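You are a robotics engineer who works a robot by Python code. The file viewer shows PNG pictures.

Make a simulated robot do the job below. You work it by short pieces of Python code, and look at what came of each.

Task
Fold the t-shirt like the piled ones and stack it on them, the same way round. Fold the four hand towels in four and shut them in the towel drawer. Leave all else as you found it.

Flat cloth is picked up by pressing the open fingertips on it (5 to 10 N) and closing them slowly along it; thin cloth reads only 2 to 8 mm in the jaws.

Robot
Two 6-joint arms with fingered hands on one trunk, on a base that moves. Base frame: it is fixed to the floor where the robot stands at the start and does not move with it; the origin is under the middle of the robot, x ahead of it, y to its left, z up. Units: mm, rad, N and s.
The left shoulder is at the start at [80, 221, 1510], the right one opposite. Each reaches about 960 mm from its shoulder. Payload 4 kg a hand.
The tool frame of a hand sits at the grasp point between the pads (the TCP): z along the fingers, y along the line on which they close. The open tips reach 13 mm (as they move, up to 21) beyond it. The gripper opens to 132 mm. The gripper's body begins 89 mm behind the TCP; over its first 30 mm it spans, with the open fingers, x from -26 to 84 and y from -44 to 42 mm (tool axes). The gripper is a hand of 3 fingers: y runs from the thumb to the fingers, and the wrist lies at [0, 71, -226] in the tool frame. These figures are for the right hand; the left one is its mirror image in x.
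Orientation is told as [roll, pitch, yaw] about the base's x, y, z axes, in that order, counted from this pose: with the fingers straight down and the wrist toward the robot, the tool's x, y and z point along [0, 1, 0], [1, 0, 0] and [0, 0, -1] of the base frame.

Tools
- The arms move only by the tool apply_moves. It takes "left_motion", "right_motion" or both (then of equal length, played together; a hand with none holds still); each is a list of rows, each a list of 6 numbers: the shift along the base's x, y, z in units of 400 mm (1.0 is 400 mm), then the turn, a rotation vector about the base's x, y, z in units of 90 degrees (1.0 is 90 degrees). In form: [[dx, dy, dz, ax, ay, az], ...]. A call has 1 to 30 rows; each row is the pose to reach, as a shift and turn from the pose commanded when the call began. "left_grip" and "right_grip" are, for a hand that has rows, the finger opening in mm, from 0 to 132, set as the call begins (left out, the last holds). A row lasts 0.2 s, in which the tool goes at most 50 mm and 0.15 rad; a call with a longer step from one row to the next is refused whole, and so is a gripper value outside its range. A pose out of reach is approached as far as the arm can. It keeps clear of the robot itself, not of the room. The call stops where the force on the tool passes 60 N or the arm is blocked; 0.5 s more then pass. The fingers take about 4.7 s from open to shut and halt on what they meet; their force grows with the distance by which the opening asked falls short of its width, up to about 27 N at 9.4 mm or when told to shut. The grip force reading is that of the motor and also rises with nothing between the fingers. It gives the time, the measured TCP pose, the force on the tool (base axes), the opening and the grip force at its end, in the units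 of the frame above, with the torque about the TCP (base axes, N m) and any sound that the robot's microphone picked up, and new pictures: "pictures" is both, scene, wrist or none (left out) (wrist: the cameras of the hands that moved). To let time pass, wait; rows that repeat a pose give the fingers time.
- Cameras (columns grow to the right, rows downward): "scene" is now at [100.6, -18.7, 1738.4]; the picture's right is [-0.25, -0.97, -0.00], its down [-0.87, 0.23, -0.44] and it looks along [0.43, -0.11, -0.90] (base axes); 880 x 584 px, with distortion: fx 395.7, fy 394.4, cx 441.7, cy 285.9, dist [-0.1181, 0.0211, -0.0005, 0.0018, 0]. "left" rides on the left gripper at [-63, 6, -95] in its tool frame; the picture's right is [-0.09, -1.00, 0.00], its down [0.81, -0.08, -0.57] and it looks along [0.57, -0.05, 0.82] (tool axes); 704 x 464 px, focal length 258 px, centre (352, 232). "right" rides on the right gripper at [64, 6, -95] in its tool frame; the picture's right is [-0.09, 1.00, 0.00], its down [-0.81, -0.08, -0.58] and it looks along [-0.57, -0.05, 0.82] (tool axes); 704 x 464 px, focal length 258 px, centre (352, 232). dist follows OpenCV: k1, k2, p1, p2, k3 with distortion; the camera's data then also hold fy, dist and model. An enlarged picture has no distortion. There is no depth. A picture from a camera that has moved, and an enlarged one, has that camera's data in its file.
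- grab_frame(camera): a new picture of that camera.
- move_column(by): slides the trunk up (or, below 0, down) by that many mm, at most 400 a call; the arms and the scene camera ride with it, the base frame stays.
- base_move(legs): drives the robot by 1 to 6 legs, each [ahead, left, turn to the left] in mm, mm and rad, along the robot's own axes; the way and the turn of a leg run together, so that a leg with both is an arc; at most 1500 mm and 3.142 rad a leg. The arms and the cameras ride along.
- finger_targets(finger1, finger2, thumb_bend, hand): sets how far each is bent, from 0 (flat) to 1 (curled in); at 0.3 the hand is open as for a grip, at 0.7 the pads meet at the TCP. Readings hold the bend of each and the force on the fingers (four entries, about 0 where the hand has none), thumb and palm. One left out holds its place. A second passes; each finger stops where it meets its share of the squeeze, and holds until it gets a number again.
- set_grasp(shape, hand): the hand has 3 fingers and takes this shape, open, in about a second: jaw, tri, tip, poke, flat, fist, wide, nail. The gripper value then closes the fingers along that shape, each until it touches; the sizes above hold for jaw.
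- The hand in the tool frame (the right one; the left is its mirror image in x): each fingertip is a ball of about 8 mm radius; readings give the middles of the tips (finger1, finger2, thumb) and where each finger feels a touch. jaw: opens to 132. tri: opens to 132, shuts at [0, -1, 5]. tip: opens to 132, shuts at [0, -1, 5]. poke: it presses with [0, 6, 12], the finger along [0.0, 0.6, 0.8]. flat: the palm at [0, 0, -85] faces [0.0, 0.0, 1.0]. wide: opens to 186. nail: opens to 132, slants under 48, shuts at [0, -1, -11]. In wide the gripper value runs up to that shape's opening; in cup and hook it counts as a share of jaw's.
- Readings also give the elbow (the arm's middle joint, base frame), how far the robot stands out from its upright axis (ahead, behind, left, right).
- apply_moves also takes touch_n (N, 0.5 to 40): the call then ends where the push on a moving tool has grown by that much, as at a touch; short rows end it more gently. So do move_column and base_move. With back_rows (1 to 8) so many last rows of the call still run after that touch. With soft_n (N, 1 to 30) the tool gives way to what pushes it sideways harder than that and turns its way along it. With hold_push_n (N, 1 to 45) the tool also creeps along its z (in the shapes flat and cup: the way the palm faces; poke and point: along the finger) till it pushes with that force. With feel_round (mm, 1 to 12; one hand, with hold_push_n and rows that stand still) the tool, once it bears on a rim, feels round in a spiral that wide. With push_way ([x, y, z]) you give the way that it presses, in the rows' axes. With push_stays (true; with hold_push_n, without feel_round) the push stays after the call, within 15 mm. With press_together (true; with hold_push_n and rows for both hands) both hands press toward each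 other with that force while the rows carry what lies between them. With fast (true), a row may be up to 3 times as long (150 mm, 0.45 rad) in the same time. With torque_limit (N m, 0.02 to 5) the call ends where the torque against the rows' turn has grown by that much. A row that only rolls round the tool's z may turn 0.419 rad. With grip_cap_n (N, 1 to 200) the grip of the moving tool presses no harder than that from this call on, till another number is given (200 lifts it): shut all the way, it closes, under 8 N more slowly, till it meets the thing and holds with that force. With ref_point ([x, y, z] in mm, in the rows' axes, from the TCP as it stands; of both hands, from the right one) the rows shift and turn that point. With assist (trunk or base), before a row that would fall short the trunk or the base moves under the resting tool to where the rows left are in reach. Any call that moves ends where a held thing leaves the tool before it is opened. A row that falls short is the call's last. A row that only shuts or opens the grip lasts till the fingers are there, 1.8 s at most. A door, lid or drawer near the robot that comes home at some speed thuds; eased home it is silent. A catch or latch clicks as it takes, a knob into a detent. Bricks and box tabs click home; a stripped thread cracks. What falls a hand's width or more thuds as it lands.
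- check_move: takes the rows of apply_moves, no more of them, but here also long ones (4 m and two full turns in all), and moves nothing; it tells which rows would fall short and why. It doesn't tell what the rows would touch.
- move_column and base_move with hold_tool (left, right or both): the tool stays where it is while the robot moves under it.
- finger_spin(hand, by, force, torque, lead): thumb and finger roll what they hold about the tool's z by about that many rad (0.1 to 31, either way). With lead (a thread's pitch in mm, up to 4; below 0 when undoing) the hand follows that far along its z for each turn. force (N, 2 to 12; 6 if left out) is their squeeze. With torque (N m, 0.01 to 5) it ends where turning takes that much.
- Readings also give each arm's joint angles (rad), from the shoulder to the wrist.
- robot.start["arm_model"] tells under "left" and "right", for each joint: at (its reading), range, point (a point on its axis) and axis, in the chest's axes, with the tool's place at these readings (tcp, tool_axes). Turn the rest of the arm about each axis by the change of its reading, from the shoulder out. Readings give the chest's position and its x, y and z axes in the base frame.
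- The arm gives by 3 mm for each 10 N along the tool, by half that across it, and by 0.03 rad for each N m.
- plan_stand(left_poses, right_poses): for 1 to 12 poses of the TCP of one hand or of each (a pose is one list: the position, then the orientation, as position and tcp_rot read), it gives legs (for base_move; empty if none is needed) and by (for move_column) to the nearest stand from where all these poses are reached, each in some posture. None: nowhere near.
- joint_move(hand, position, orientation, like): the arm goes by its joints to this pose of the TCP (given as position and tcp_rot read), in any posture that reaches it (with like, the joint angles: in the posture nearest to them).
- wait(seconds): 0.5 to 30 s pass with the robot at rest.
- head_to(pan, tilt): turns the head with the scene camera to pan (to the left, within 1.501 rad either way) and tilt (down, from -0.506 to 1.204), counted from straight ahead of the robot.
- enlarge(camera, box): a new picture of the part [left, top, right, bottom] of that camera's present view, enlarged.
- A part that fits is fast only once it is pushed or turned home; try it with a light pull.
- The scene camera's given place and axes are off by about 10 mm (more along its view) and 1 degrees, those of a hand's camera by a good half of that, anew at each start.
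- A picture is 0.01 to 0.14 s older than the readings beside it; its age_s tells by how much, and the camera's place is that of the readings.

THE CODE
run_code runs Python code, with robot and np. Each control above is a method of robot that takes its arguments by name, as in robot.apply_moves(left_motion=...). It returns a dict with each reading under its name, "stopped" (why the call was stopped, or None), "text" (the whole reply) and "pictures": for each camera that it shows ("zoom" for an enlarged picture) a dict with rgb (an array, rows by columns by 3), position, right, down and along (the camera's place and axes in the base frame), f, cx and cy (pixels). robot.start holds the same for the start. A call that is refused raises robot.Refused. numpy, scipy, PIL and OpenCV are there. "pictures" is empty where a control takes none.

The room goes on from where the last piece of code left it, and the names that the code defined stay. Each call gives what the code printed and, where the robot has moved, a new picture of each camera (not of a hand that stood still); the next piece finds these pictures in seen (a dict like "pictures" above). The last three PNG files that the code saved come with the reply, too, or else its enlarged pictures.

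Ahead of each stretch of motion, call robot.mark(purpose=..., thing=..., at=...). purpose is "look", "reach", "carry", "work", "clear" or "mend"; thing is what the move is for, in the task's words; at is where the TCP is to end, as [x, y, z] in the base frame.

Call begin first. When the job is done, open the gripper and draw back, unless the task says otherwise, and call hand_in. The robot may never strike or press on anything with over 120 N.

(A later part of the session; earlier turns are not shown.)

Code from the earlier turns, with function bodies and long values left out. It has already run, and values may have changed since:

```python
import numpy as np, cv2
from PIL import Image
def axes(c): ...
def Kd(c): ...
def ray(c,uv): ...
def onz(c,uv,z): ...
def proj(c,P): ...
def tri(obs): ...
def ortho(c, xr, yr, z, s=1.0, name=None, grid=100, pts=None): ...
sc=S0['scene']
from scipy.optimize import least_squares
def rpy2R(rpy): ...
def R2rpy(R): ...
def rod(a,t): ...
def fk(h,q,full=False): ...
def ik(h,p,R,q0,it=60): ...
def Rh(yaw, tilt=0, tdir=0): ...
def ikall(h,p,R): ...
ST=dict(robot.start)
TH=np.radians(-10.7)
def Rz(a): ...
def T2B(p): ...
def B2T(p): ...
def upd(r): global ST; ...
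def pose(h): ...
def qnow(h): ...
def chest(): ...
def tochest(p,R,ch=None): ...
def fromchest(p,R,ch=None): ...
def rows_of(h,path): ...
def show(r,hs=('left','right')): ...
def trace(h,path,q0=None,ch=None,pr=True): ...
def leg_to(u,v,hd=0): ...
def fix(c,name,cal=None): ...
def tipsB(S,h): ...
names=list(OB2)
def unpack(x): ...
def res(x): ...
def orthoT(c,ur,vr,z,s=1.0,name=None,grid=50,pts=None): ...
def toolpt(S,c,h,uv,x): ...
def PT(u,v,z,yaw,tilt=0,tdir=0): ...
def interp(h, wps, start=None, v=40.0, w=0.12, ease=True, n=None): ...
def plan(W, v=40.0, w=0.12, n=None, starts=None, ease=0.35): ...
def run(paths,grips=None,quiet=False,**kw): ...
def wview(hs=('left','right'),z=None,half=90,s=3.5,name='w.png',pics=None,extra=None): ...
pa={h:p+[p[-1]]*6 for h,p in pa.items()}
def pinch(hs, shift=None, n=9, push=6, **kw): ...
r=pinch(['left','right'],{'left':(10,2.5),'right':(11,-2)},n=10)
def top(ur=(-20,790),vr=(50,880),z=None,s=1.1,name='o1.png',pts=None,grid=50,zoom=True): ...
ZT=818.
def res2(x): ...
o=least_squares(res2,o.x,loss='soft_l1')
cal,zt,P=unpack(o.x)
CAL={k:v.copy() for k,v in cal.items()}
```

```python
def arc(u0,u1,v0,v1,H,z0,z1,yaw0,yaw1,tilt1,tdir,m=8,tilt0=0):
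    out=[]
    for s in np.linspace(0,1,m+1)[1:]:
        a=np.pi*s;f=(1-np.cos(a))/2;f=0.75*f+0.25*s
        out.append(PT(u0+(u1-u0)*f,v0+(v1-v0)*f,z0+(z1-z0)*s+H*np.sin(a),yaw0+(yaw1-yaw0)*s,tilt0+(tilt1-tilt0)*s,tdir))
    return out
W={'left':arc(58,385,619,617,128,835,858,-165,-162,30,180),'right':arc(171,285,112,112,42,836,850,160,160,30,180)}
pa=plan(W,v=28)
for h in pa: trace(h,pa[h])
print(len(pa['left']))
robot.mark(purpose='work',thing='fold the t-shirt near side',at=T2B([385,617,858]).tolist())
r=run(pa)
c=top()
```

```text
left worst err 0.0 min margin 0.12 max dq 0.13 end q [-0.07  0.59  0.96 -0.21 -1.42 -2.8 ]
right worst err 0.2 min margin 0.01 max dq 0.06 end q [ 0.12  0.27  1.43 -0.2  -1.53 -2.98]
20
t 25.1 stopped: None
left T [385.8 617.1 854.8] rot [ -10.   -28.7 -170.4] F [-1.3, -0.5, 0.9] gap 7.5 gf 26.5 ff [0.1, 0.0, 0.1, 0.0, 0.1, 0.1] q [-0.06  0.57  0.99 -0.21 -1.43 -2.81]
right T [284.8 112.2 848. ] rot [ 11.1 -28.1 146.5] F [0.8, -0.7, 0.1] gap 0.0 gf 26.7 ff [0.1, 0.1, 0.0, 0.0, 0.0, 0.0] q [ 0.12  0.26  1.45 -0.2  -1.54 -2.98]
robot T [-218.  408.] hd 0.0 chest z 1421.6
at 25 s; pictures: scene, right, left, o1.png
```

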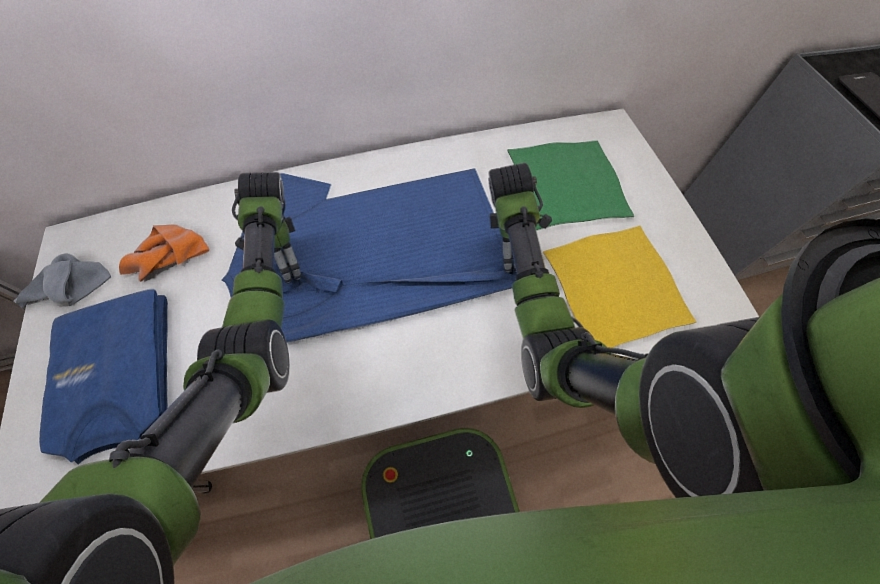

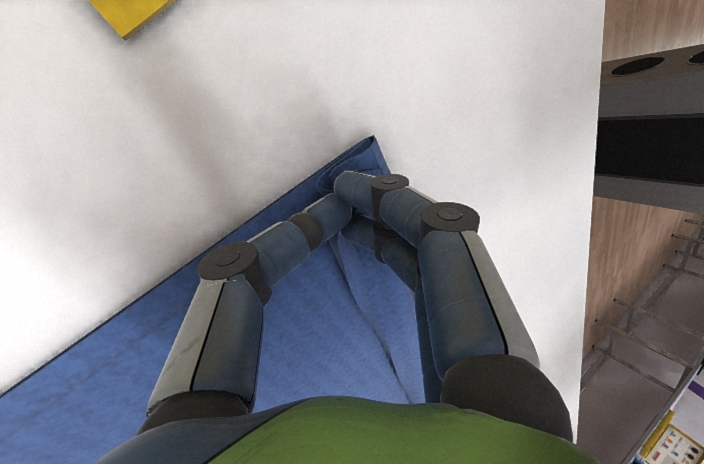

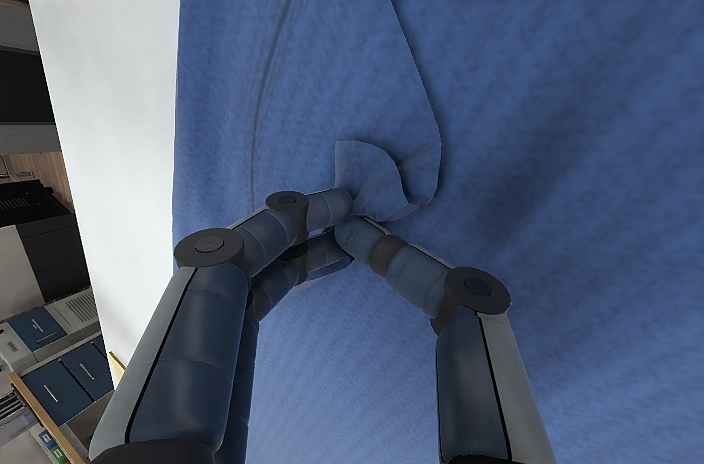

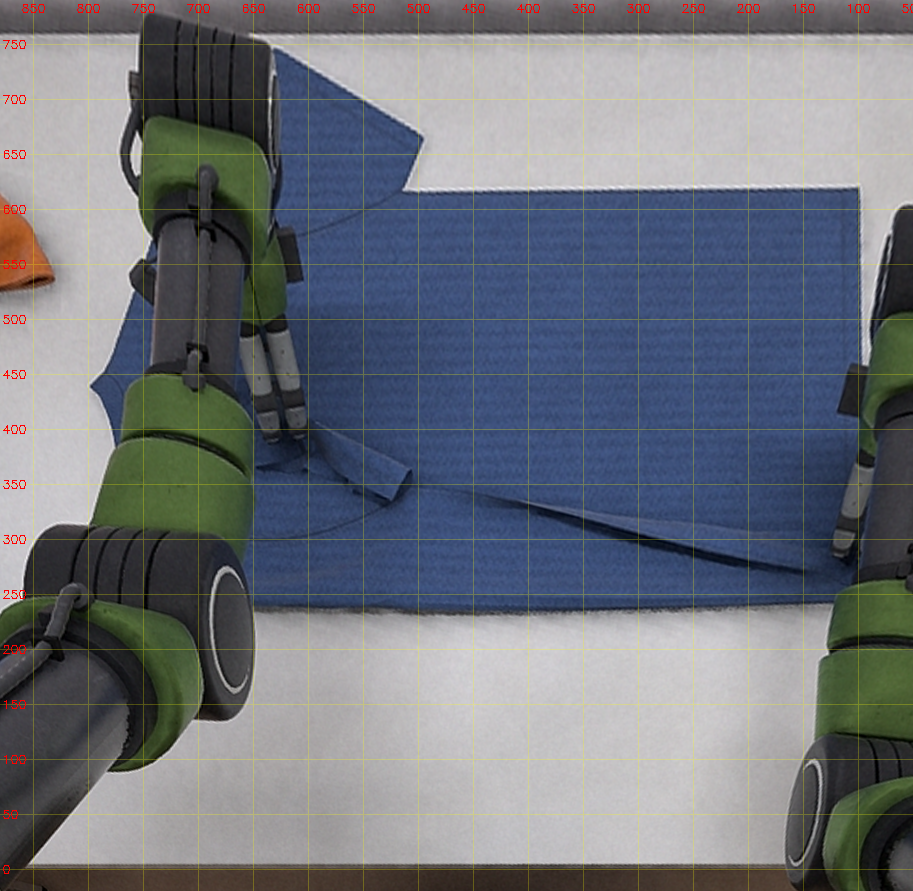

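```python
robot.mark(purpose='clear',thing='t-shirt near side',at=T2B([430,617,930]).tolist())
pa=plan({'left':[PT(384,617,848,-162,30,180)],'right':[PT(283,112,844,160,30,180)]},n=2)
pa={h:p+[p[-1]]*3 for h,p in pa.items()}
r=run(pa,{'left':36,'right':34})
pa=plan({'left':[PT(400,617,885,-160,22,180),PT(440,640,935,-140,0,180)],'right':[PT(298,112,880,158,22,180),PT(380,90,935,135,0,180)]})
for h in pa: trace(h,pa[h])
r=run(pa)
c=top()
```

```text
t 26.7 stopped: None
left T [384.  617.8 849.3] rot [  -9.9  -28.6 -170.4] F [-1.7, -0.9, 3.3] gap 36.2 gf 0.1 ff [0.0, 0.0, 0.1, 0.0, 0.0, 0.0] q [-0.06  0.57  0.97 -0.21 -1.41 -2.81]
right T [283.5 111.3 845.7] rot [ 11.1 -27.9 146.5] F [-0.3, -0.1, 6.3] gap 33.9 gf 0.0 ff [0.1, 0.0, 0.0, 0.0, 0.1, 0.1] q [ 0.12  0.26  1.45 -0.2  -1.53 -2.98]
robot T [-218.  408.] hd 0.0 chest z 1421.7
left worst err 0.0 min margin 0.22 max dq 0.12 end q [-0.08  0.42  1.45 -0.48 -1.36 -2.39]
right worst err 0.0 min margin 0.04 max dq 0.09 end q [ 0.11  0.27  1.67 -0.42 -1.38 -2.51]
t 28.8 stopped: None
left T [439.8 639.2 934.8] rot [  -0.1   -0.1 -150.5] F [-0.2, -0.1, -0.6] gap 37.5 gf 0.1 ff [0.0, 0.0, 0.0, 0.0, 0.1, 0.1] q [-0.08  0.41  1.47 -0.48 -1.37 -2.4 ]
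right T [379.3  89.9 933. ] rot [  0.   -0.1 124.5] F [0.1, -0.1, 0.3] gap 34.6 gf 0.0 ff [0.0, 0.0, 0.0, 0.0, 0.0, 0.1] q [ 0.11  0.26  1.69 -0.42 -1.39 -2.51]
robot T [-218.  408.] hd 0.0 chest z 1421.6
at 29 s; pictures: scene, right, left, o1.png
```

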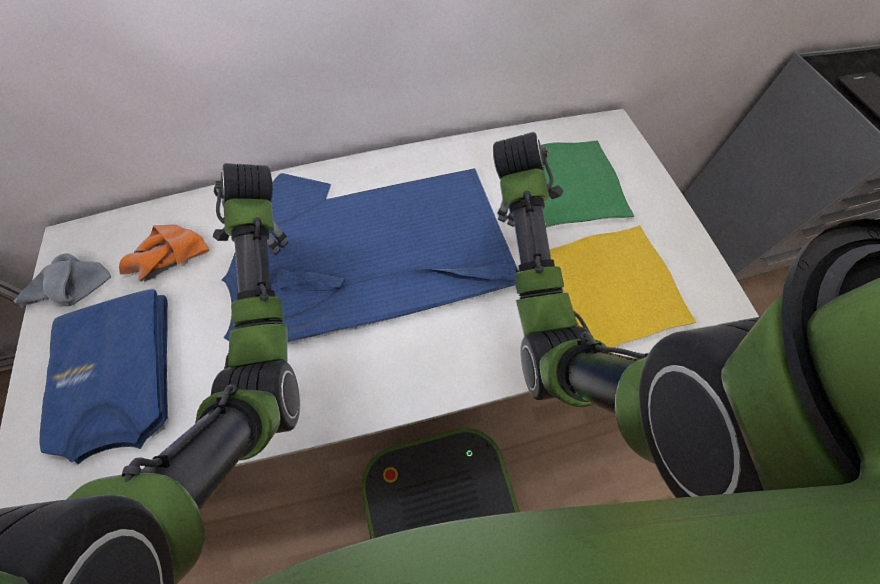

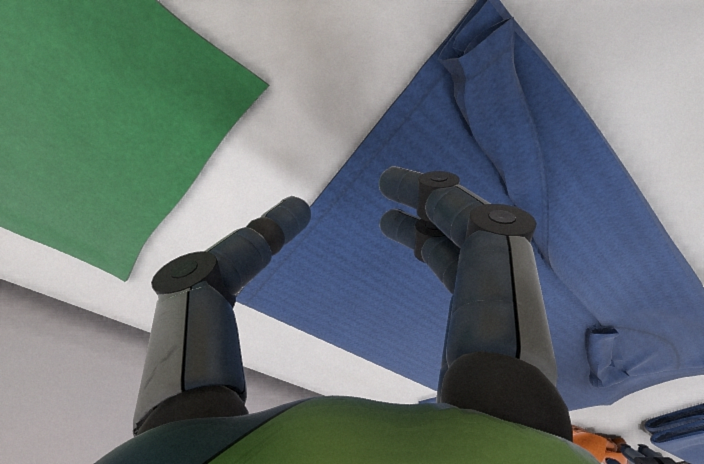

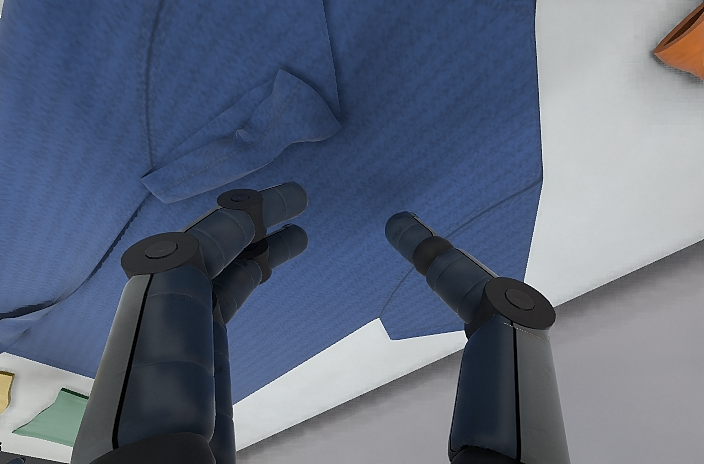

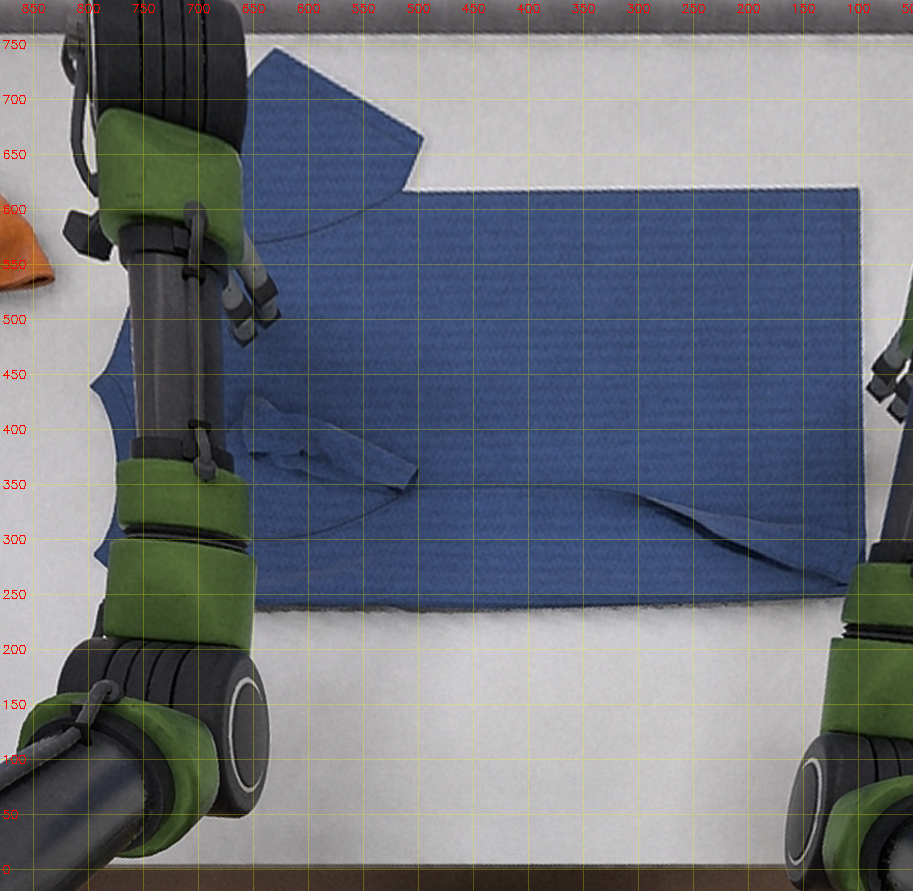

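```python
r=robot.enlarge(camera='right',box=[400,0,600,240]);Image.fromarray(r['pictures']['zoom']['rgb']).save('z1.png');ZR=fix(r['pictures']['zoom'],'right')
r=robot.enlarge(camera='left',box=[120,40,370,220]);Image.fromarray(r['pictures']['zoom']['rgb']).save('z2.png');ZL=fix(r['pictures']['zoom'],'left')
orthoT(ZR,(220,380),(70,330),824,2.6,'a.png',20);orthoT(ZL,(310,470),(470,730),826,2.6,'b.png',20)
Image.fromarray(np.hstack([np.array(Image.open('b.png')),np.array(Image.open('a.png'))])).save('w.png')
import os;os.remove('a.png');os.remove('b.png')
```

```text
at 29 s; pictures: z1.png, z2.png, w.png
```

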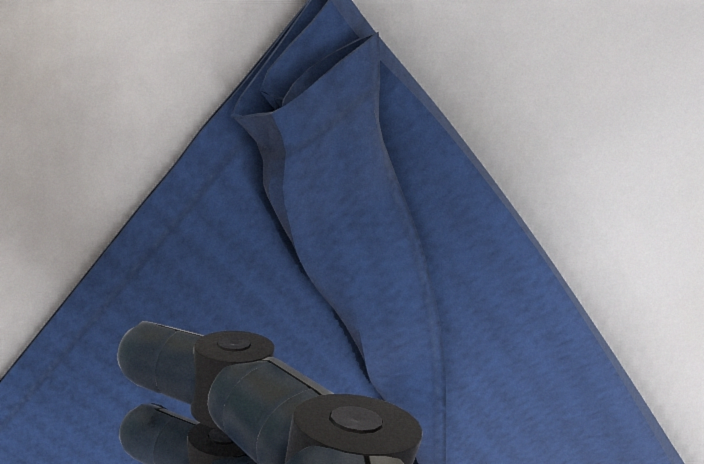

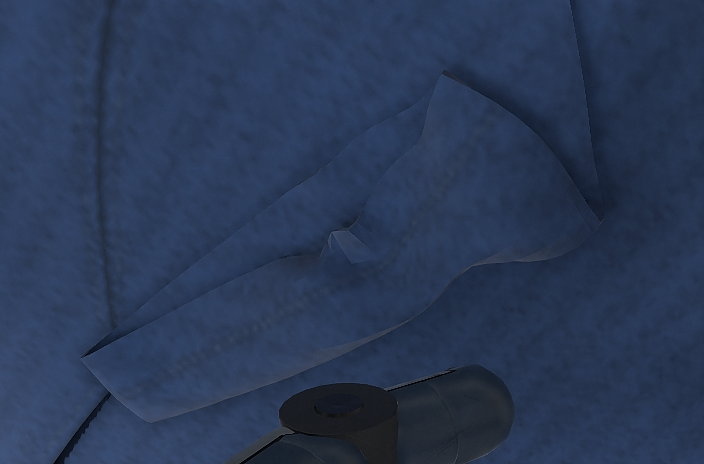

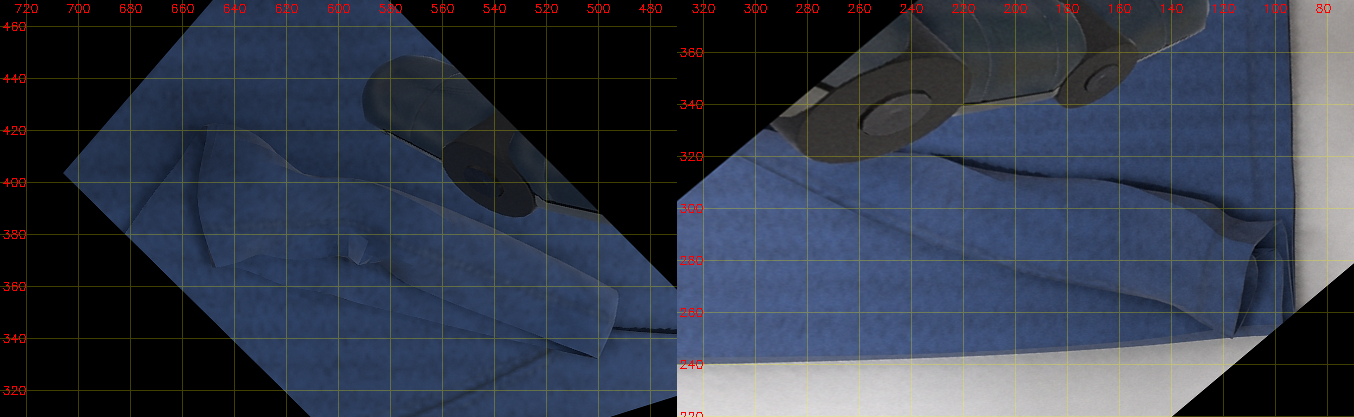

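```python
c0=fix(sc,'scene')
print('wall foot',B2T(onz(c0,[[545,216],[600,213]],0)).round(), 'skirting top',B2T(onz(c0,[[545,204],[600,201]],70)).round())
print('legs',B2T(onz(c0,[[138,368],[78,365],[493,349]],0)).round())
def chestT(u,v,z,hd=0): return T2B([u,v,z]),Rz(TH+np.radians(hd))
for ru in(-130,-100,-70,-40):
  for cz in(1260,1320,1380):
    ch=chestT(ru,400,cz);o_=[]
    for h,P_ in(('left',PT(727,622,835,-165)),('left',PT(730,618,835,-140)),('right',PT(603,116,835,135)),('right',PT(610,122,835,105))):
        q,e=ik(h,*tochest(*P_,ch),qnow(h),100);o_.append((round(e),round(q[2],2),round(q[4],2),round(fromchest(fk(h,q,True)[2][2],np.eye(3),ch)[0][2])))
    print(ru,cz,[tuple(float(x) for x in t) for t in o_])
```

```text
wall foot [[  768.  -776.     0.]
 [  771. -1091.     0.]] skirting top [[  796.  -765.    70.]
 [  800. -1074.    70.]]
legs [[  47. 1295.    0.]
 [  73. 1639.    0.]
 [  44. -394.    0.]]
-130 1260 [(23.0, 0.03, -0.65, 1189.0), (42.0, 0.03, -0.86, 1191.0), (0.0, 1.18, -1.35, 996.0), (0.0, 0.93, -1.56, 1035.0)]
-130 1320 [(42.0, 0.03, -0.57, 1221.0), (61.0, 0.03, -0.79, 1224.0), (0.0, 1.04, -1.21, 1050.0), (0.0, 0.75, -1.42, 1096.0)]
-130 1380 [(65.0, 0.03, -0.5, 1255.0), (85.0, 0.03, -0.71, 1258.0), (0.0, 0.84, -1.05, 1114.0), (0.0, 0.33, -1.19, 1195.0)]
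-100 1260 [(0.0, 0.55, -0.91, 1097.0), (9.0, 0.03, -0.84, 1196.0), (0.0, 1.34, -1.41, 973.0), (0.0, 1.13, -1.63, 1003.0)]
-100 1320 [(11.0, 0.03, -0.56, 1219.0), (32.0, 0.03, -0.79, 1219.0), (0.0, 1.22, -1.27, 1025.0), (0.0, 0.99, -1.51, 1058.0)]
-100 1380 [(38.0, 0.03, -0.49, 1249.0), (57.0, 0.03, -0.72, 1253.0), (0.0, 1.05, -1.12, 1084.0), (0.0, 0.77, -1.36, 1125.0)]
-70 1260 [(0.0, 0.87, -1.06, 1043.0), (0.0, 0.7, -1.16, 1072.0), (0.0, 1.48, -1.46, 954.0), (0.0, 1.29, -1.69, 979.0)]
-70 1320 [(0.0, 0.67, -0.88, 1107.0), (0.0, 0.36, -0.94, 1160.0), (0.0, 1.36, -1.33, 1005.0), (0.0, 1.17, -1.57, 1031.0)]
-70 1380 [(6.0, 0.03, -0.47, 1243.0), (28.0, 0.03, -0.72, 1247.0), (0.0, 1.21, -1.18, 1062.0), (0.0, 0.99, -1.43, 1092.0)]
-40 1260 [(0.0, 1.09, -1.16, 1010.0), (0.0, 0.96, -1.27, 1029.0), (0.0, 1.6, -1.51, 938.0), (0.0, 1.44, -1.74, 959.0)]
-40 1320 [(0.0, 0.94, -1.0, 1066.0), (0.0, 0.79, -1.12, 1089.0), (0.0, 1.49, -1.37, 989.0), (0.0, 1.32, -1.62, 1011.0)]
-40 1380 [(0.0, 0.7, -0.8, 1135.0), (0.0, 0.45, -0.9, 1175.0), (0.0, 1.35, -1.22, 1045.0), (0.0, 1.17, -1.48, 1068.0)]
at 29 s; pictures: none, as the robot has not moved
```

```python
robot.mark(purpose='reach',thing='t-shirt far sleeve and hem corner',at=T2B([718,612,850]).tolist())
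r=upd(robot.move_column(by=-85,hold_tool='both'));show(r)
r=upd(robot.base_move(legs=[leg_to(-55,405)]));show(r)
if r['stopped'] is None:
    pa=plan({'left':[PT(690,615,885,-140),PT(716,612,850,-140)],'right':[PT(595,120,885,108),PT(607,129,850,102)]},v=35)
    ok=[trace(h,pa[h]) for h in pa]
    if max(o_[1] for o_ in ok)<1:
        r=run(pa,{'left':30,'right':30})
        r=robot.apply_moves if 0 else r
```

```text
t 30.6 stopped: None
left T [440.6 639.5 934.6] rot [  -0.2   -0.1 -150.5] F [-0.3, 0.1, 0.0] gap 37.5 gf 0.1 ff [0.0, 0.0, 0.0, 0.0, 0.1, 0.0] q [-0.08  0.48  1.61 -0.47 -1.56 -2.49]
right T [380.2  90.  933.9] rot [ -0.1   0.  124.6] F [0.0, -0.6, 0.1] gap 34.6 gf 0.1 ff [0.0, 0.0, 0.0, 0.0, 0.1, 0.1] q [ 0.11  0.34  1.83 -0.41 -1.59 -2.6 ]
robot T [-218.  408.] hd 0.0 chest z 1338.6
t 33.1 stopped: None
left T [603.2 640.3 934. ] rot [  -0.1    0.1 -150.2] F [0.0, -0.1, 0.1] gap 37.5 gf 0.0 ff [0.0, 0.0, 0.0, 0.1, 0.0, 0.0] q [-0.08  0.48  1.61 -0.47 -1.55 -2.49]
right T [545.9  90.5 933. ] rot [  0.   -0.1 124.9] F [0.0, -0.5, 0.2] gap 34.6 gf 0.1 ff [0.0, 0.0, 0.1, 0.1, 0.0, 0.1] q [ 0.11  0.34  1.83 -0.41 -1.59 -2.6 ]
robot T [-57. 409.] hd 0.3 chest z 1338.7
left worst err 0.0 min margin 0.48 max dq 0.16 end q [-0.11  0.8   0.79 -0.53 -1.13 -2.23]
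right worst err 0.0 min margin 0.35 max dq 0.13 end q [-0.01  0.53  1.28 -0.68 -1.63 -1.87]
t 35.5 stopped: None
left T [716.6 612.2 849.5] rot [   0.1    0.1 -150.7] F [-0.2, 0.0, 0.1] gap 29.0 gf 0.0 ff [0.0, 0.0, 0.0, 0.0, 0.1, 0.0] q [-0.11  0.78  0.83 -0.53 -1.14 -2.24]
right T [606.7 129.2 849.5] rot [-0.1  0.3 91.5] F [-0.2, -0.2, 0.4] gap 30.2 gf 0.1 ff [0.0, 0.0, 0.1, 0.0, 0.0, 0.0] q [-0.01  0.51  1.31 -0.69 -1.63 -1.87]
robot T [-57. 409.] hd 0.3 chest z 1338.7
at 36 s; pictures: scene, right, left
```

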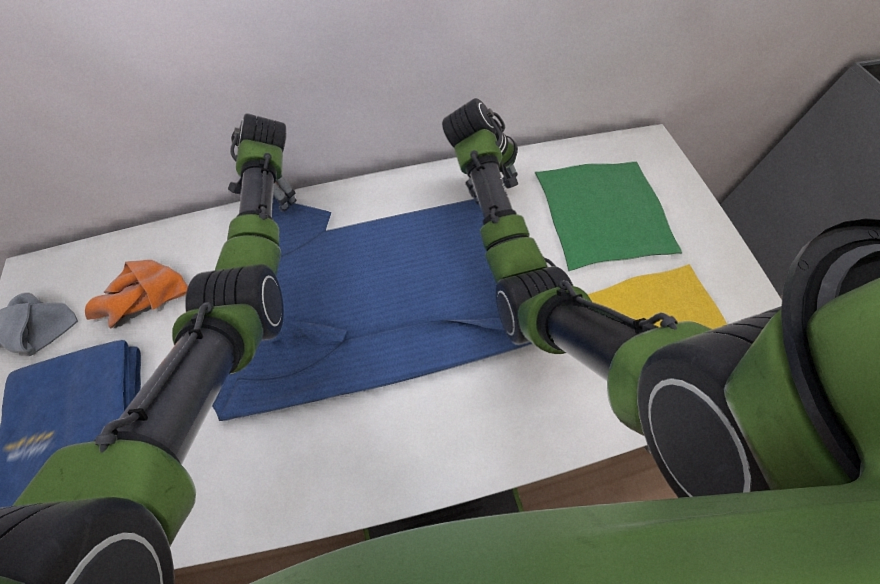

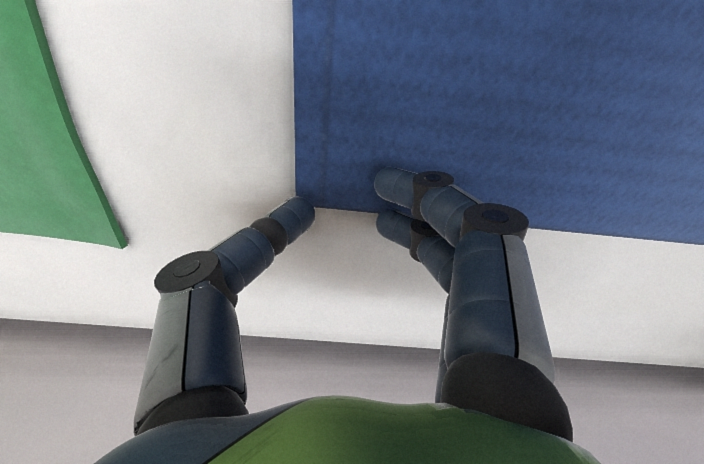

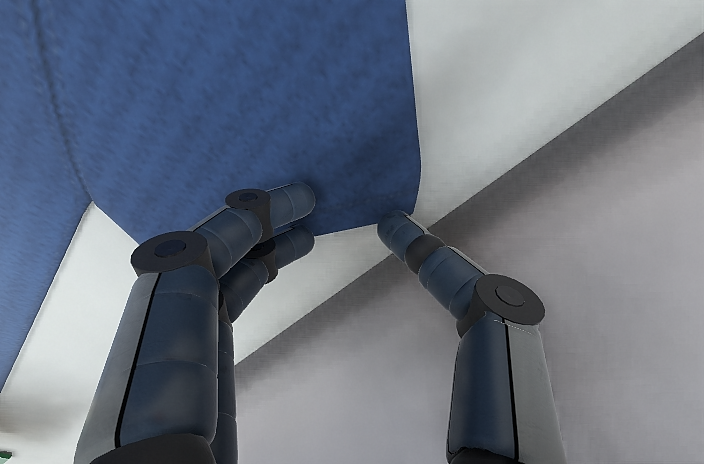

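```python
wview()
W={'left':arc(703,340,601,612,125,835,850,-140,-135,35,0),'right':arc(604,432,146,136,62,836,850,102,98,48,0)}
st={'left':PT(703,601,835,-140),'right':PT(604,146,836,102)}
pa=plan(W,v=28,starts=st)
for h in pa: trace(h,pa[h])
```

```text
left tips [[691.1, 606.7, 845.1], [707.1, 587.3, 844.8], [735.9, 628.3, 846.2]]
right tips [[590.1, 149.7, 842.8], [613.5, 154.2, 843.9], [611.7, 105.7, 844.8]]
left worst err 0.0 min margin 0.15 max dq 0.14 end q [-0.45 -0.62  2.28 -1.07 -1.04 -1.48]
right worst err 0.0 min margin 0.36 max dq 0.08 end q [-0.07 -0.41  2.14 -0.91 -1.04 -1.11]
at 36 s; pictures: w.png
```

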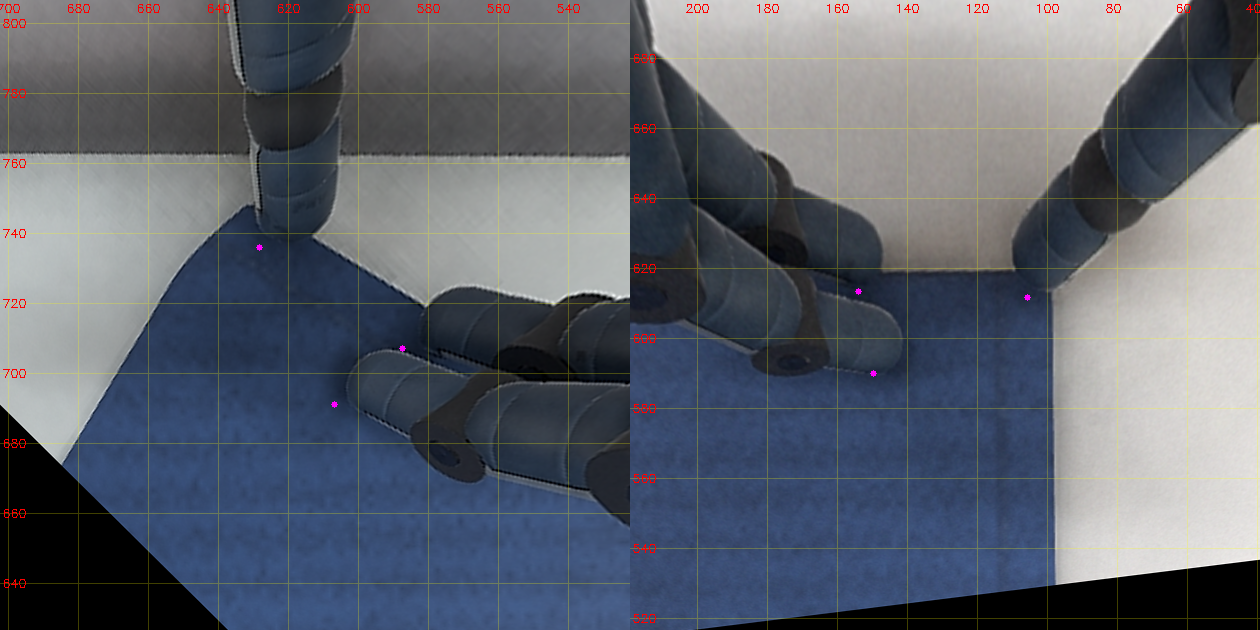

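```python
def press(T,push=6,hold=4):
    # T: {hand:(u,v,z,yaw)}
    pa=plan({h:[PT(u,v,z,y,1.5,y)] for h,(u,v,z,y) in T.items()},v=12,w=0.06)
    pa={h:p+[p[-1]]*hold for h,p in pa.items()}
    return run(pa,hold_push_n=push)
def ydir(y): return np.array([np.cos(np.radians(y)),np.sin(np.radians(y))])
robot.mark(purpose='work',thing='pinch the t-shirt far side',at=T2B([705,602,836]).tolist())
r=press({'left':(717,613,843,-140),'right':(609,129,843,102)})
r=pinch(['left','right'],{'left':15*ydir(-140),'right':15*ydir(102)},n=8)
print(r['left_fingertips'],r['right_fingertips'])
```

```text
t 37.0 stopped: None
left T [716.3 612.6 836.7] rot [  -0.1   -1.2 -150.7] F [0.1, -0.6, 6.0] gap 30.1 gf 0.1 ff [0.0, 0.0, 0.0, 0.0, 0.0, 0.0] q [-0.1   0.82  0.73 -0.53 -1.09 -2.22]
right T [609.3 128.6 835.6] rot [ 0.  -1.5 91. ] F [0.0, -0.5, 8.2] gap 29.1 gf 0.1 ff [0.1, 0.0, 0.1, 0.0, 0.0, 0.0] q [ 0.    0.53  1.24 -0.66 -1.61 -1.84]
robot T [-57. 409.] hd 0.3 chest z 1338.9
t 39.3 stopped: None
left T [704.3 604.  836.2] rot [  -0.2   -1.4 -150.6] F [0.1, 0.5, 5.3] gap 0.0 gf 26.9 ff [0.1, 0.1, 0.1, 0.0, 0.0, 0.0] q [-0.12  0.77  0.83 -0.52 -1.14 -2.23]
right T [606.3 143.4 835.2] rot [ 0.1 -1.6 91.1] F [0.1, 0.1, 5.6] gap 0.0 gf 27.0 ff [0.0, 0.0, 0.1, 0.1, 0.1, 0.1] q [-0.03  0.52  1.25 -0.66 -1.63 -1.83]
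robot T [-57. 409.] hd 0.3 chest z 1338.6
[[-11.6, 3.3, 5.3], [12.2, 2.2, 3.8], [-0.6, -7.1, 2.6]] [[11.9, 3.5, 4.1], [-12.5, 2.8, 5.5], [0.3, -9.2, 4.2]]
at 39 s; pictures: scene, right, left
```

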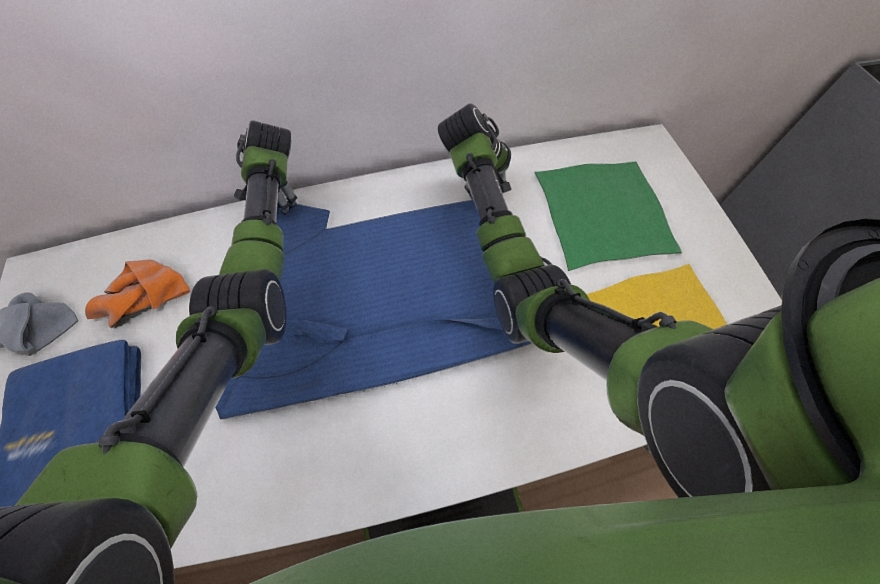

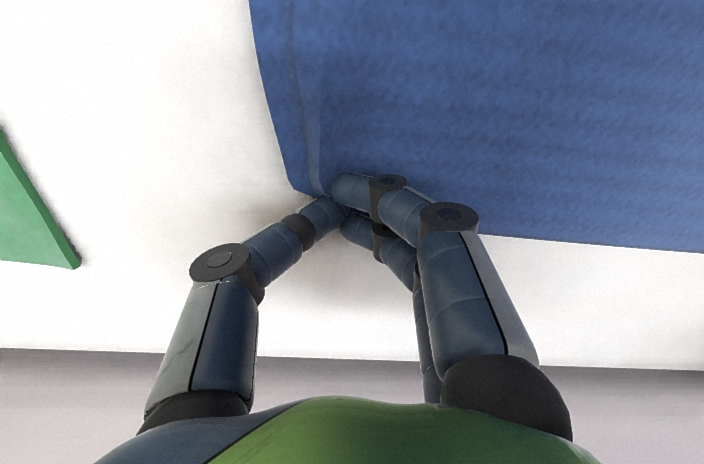

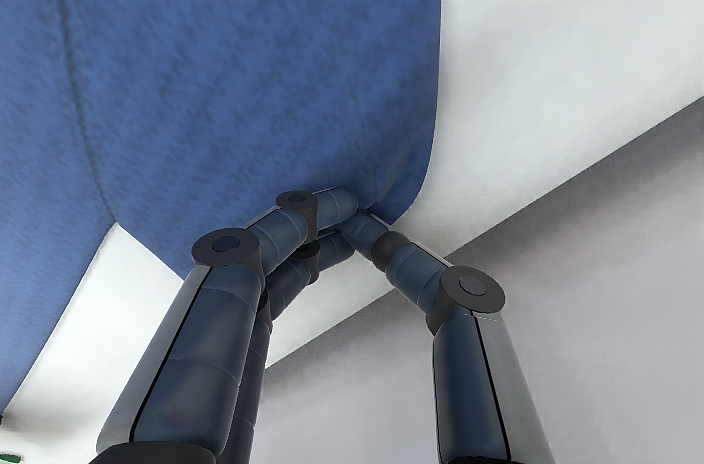

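```python
def tipzoom(hs=('left','right'),box=(270,150,430,270),name='w.png'):
    ims=[]
    for h in hs:
        im=robot.enlarge(camera=h,box=list(box))['pictures']['zoom']['rgb']
        ims.append(np.clip(255*(im/255.)**0.7,0,255).astype(np.uint8))
    Image.fromarray(np.hstack(ims)).save(name)
tipzoom()
```

```text
at 39 s; pictures: w.png
```

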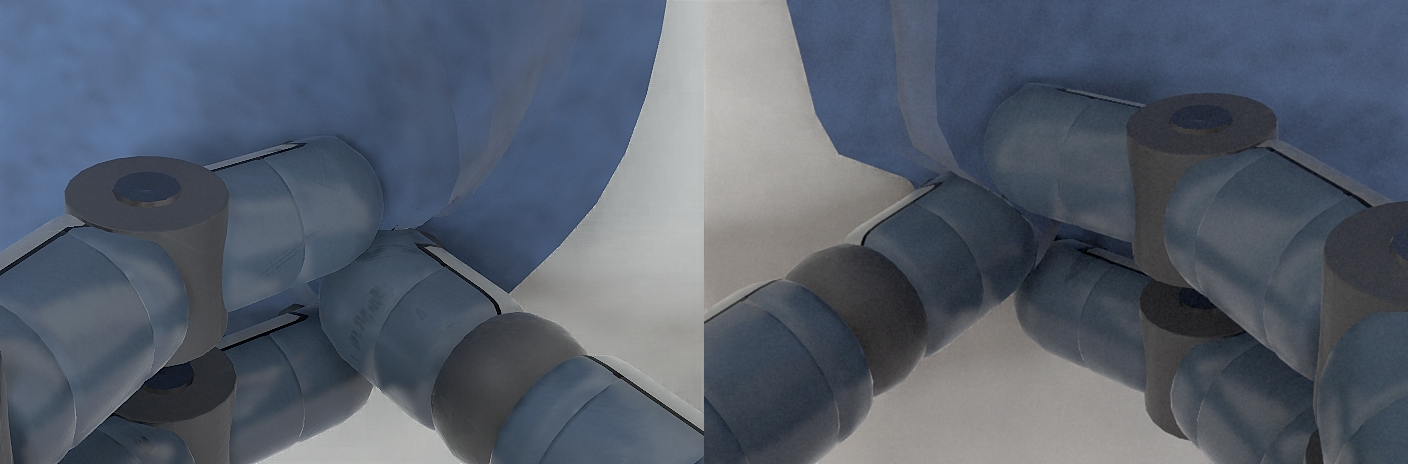

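```python
robot.mark(purpose='work',thing='fold the t-shirt far side',at=T2B([692,604,870]).tolist())
pa=plan({'left':[PT(694,604,868,-140,4,0)],'right':[PT(594,143,864,102,8,0)]},v=12)
r=run(pa)
```

```text
t 40.8 stopped: None
left T [692.8 603.2 865.2] rot [   2.6    2.5 -150.6] F [0.0, 0.3, -0.4] gap 0.0 gf 26.9 ff [0.0, 0.0, 0.0, 0.0, 0.0, 0.0] q [-0.13  0.65  1.11 -0.52 -1.22 -2.26]
right T [593.  143.5 861.8] rot [-7.6  1.6 91.1] F [0.4, 0.5, -0.4] gap 0.0 gf 27.2 ff [0.0, 0.0, 0.0, 0.0, 0.0, 0.1] q [-0.04  0.4   1.51 -0.7  -1.62 -1.82]
robot T [-57. 409.] hd 0.3 chest z 1338.7
at 41 s; pictures: scene, right, left
```

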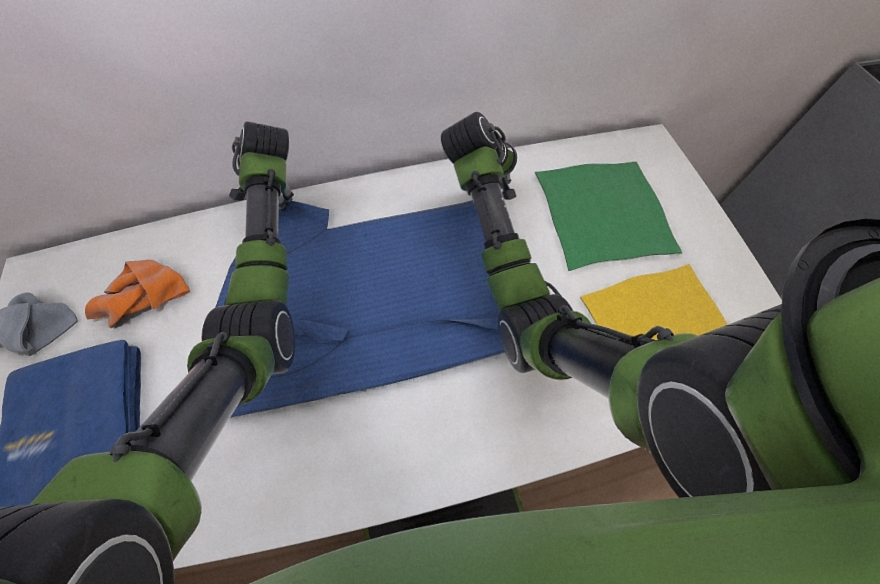

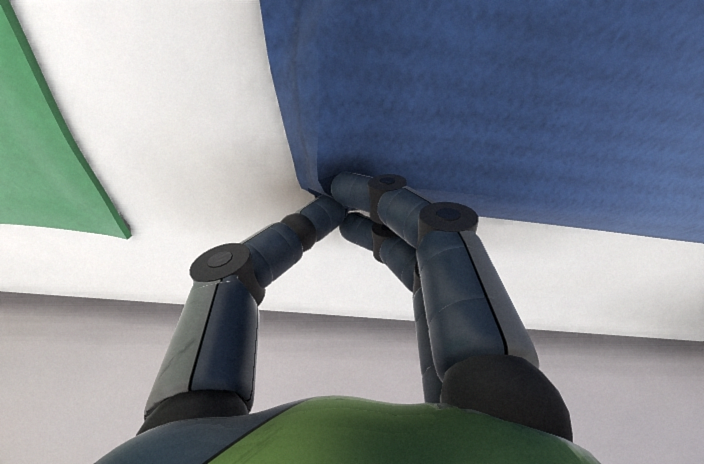

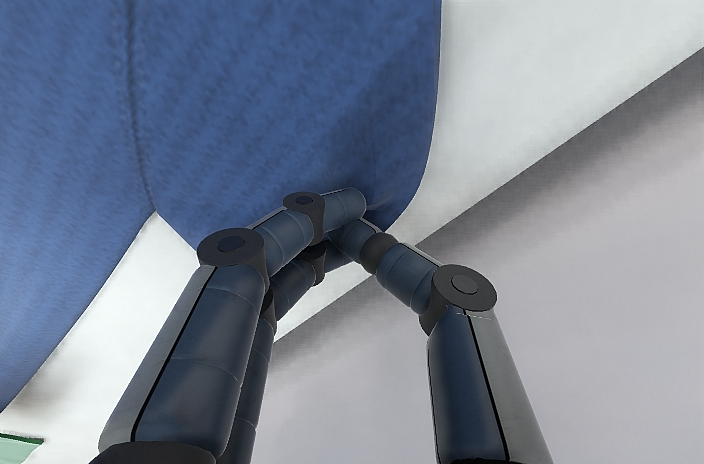

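```python
W={'left':arc(703,338,603,606,128,835,853,-140,-135,35,0)[1:],'right':arc(604,450,143,138,62,836,850,102,98,48,0)[1:]}
pa=plan(W,v=28)
for h in pa: trace(h,pa[h])
robot.mark(purpose='work',thing='fold the t-shirt far side',at=T2B([338,606,853]).tolist())
r=run(pa)
c=top(ur=(150,700))
```

```text
left worst err 0.0 min margin 0.14 max dq 0.12 end q [-0.49 -0.61  2.29 -1.08 -1.08 -1.47]
right worst err 0.2 min margin 0.37 max dq 0.08 end q [-0.07 -0.36  2.1  -0.91 -1.05 -1.12]
t 46.1 stopped: None
left T [339.1 605.4 853.1] rot [  26.4   24.3 -140.2] F [1.0, 0.8, -0.8] gap 0.0 gf 3.0 ff [0.0, 0.0, 0.0, 0.1, 0.1, 0.1] q [-0.49 -0.61  2.29 -1.09 -1.08 -1.46]
right T [450.1 138.2 850.4] rot [-47.7   6.   84.8] F [-0.3, 0.5, 0.5] gap 0.0 gf 26.5 ff [0.0, 0.1, 0.1, 0.1, 0.0, 0.1] q [-0.07 -0.36  2.1  -0.91 -1.05 -1.12]
robot T [-57. 409.] hd 0.3 chest z 1338.7
at 46 s; pictures: scene, right, left, o1.png
```

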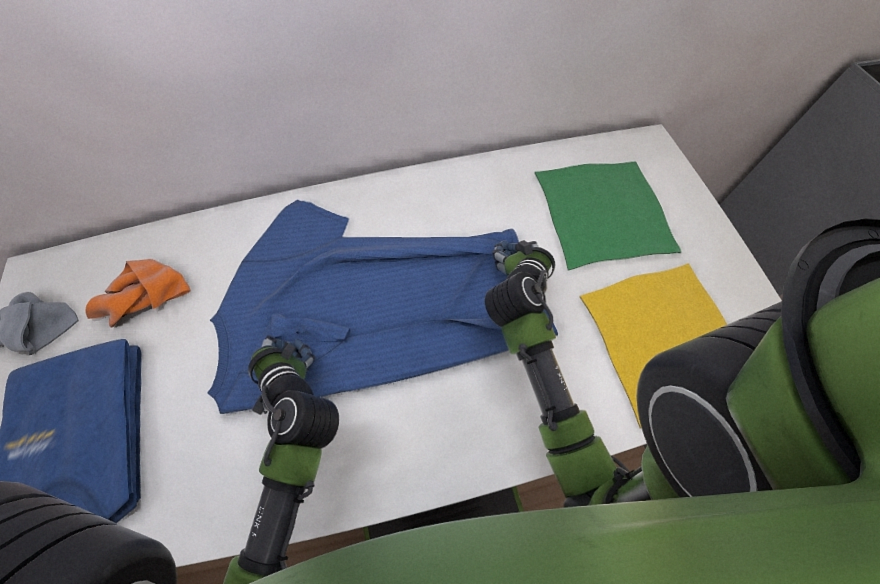

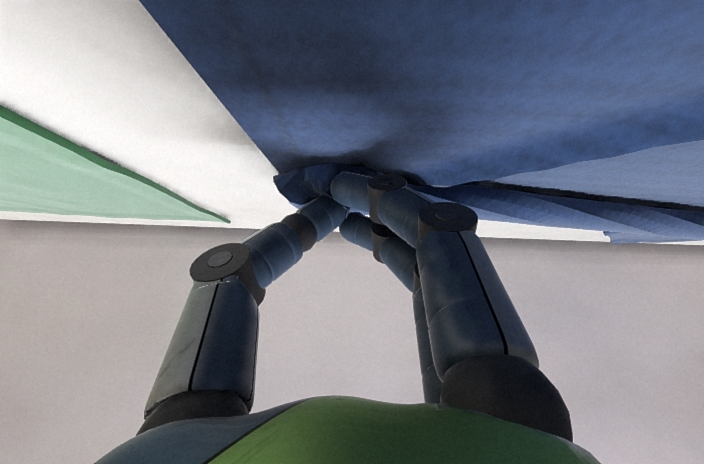

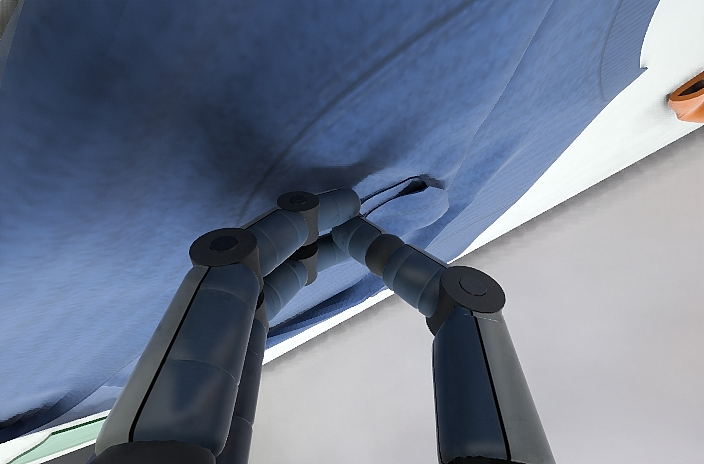

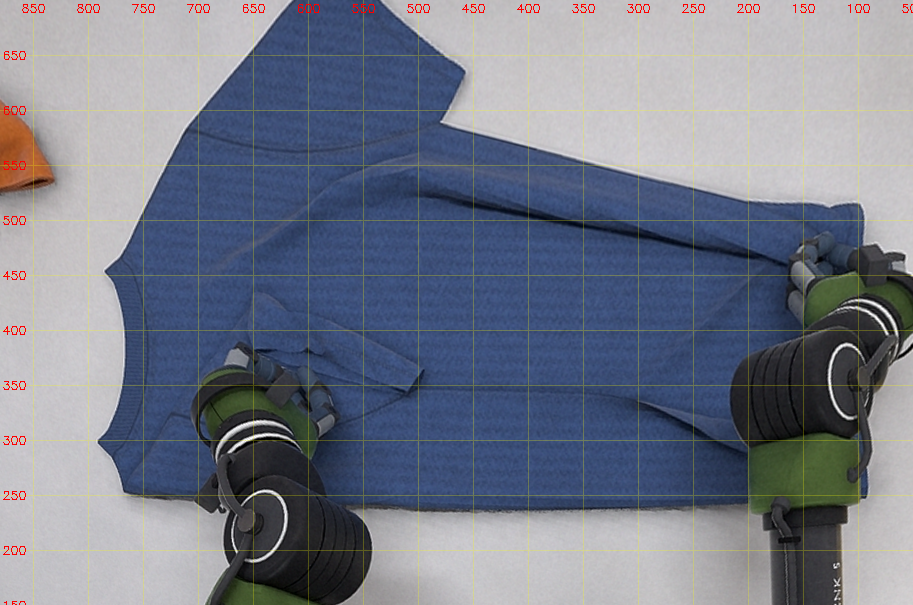

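```python
print(r['text'][:300])
c=top(ur=(380,790),vr=(380,830),s=2)
```

```text
time_s: 46.1
left_position: [1041.6, 531.9, 853.1]
left_tcp_rot: [0.461, 0.424, -2.447]
left_ft_force: [1.0, 0.8, -0.8]
left_ft_torque: [-0.13, 0.09, -0.04]
left_finger_gap: 0.0
left_grasp_force: 3.0
left_shape: jaw
left_bend: [0.72, 0.72, 0.78]
left_finger forces: [0.0, 0.0, 0.0, 0.1, 0.1, 0.1]
lef
at 46 s; pictures: o1.png
```

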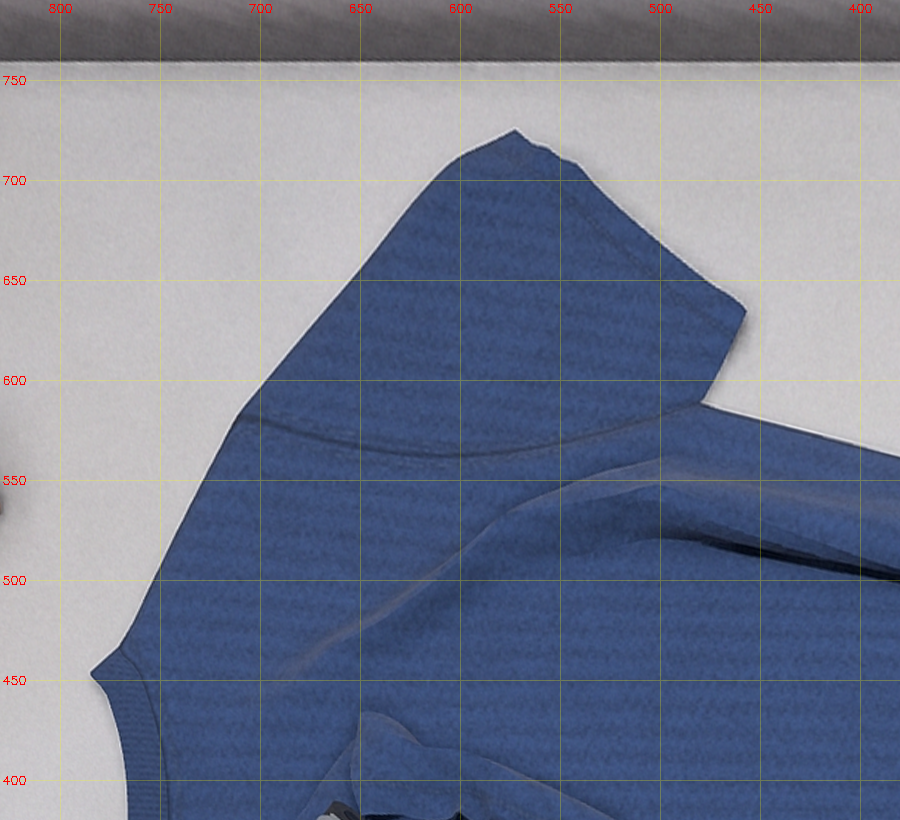

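```python
robot.mark(purpose='mend',thing='t-shirt far sleeve',at=T2B([684,571,836]).tolist())
pa=plan({'left':[PT(390,602,895,-138,28,0),PT(640,575,895,-156,4,0),PT(684,571,850,-160)]},v=42)
trace('left',pa['left'])
r=run(pa,{'left':42})
r=press({'left':(684,571,843,-160)})
r=pinch(['left'],{'left':19*ydir(-160)},n=10)
print(r['left_fingertips'],r['left_bend'])
tipzoom()
```

```text
left worst err 0.1 min margin 0.22 max dq 0.22 end q [-0.15  0.65  1.07 -0.34 -1.11 -2.6 ]
t 49.0 stopped: None
left T [684.5 571.3 850.2] rot [  -0.2   -0.1 -170.6] F [-0.5, 0.4, 0.7] gap 43.6 gf 0.0 ff [0.0, 0.0, 0.1, 0.0, 0.0, 0.0] q [-0.15  0.64  1.1  -0.34 -1.12 -2.6 ]
robot T [-57. 409.] hd 0.3 chest z 1338.7
t 50.5 stopped: None
left T [684.3 570.9 836.8] rot [   0.2   -1.1 -170.7] F [-0.6, 0.2, 6.2] gap 41.8 gf 0.0 ff [0.0, 0.0, 0.0, 0.1, 0.0, 0.0] q [-0.14  0.64  1.04 -0.33 -1.09 -2.6 ]
robot T [-57. 409.] hd 0.3 chest z 1338.7
t 53.2 stopped: None
left T [666.4 563.8 836.7] rot [   0.2   -1.4 -170.8] F [0.1, 0.3, 5.4] gap 0.0 gf 26.8 ff [0.0, 0.2, 0.0, 0.1, 0.0, 0.0] q [-0.16  0.59  1.14 -0.33 -1.14 -2.6 ]
robot T [-57. 409.] hd 0.3 chest z 1338.6
[[-12.5, 4.7, 4.8], [12.4, 4.0, 5.6], [-0.2, -7.5, 4.4]] [0.71, 0.71, 0.71]
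at 53 s; pictures: scene, left, w.png
```

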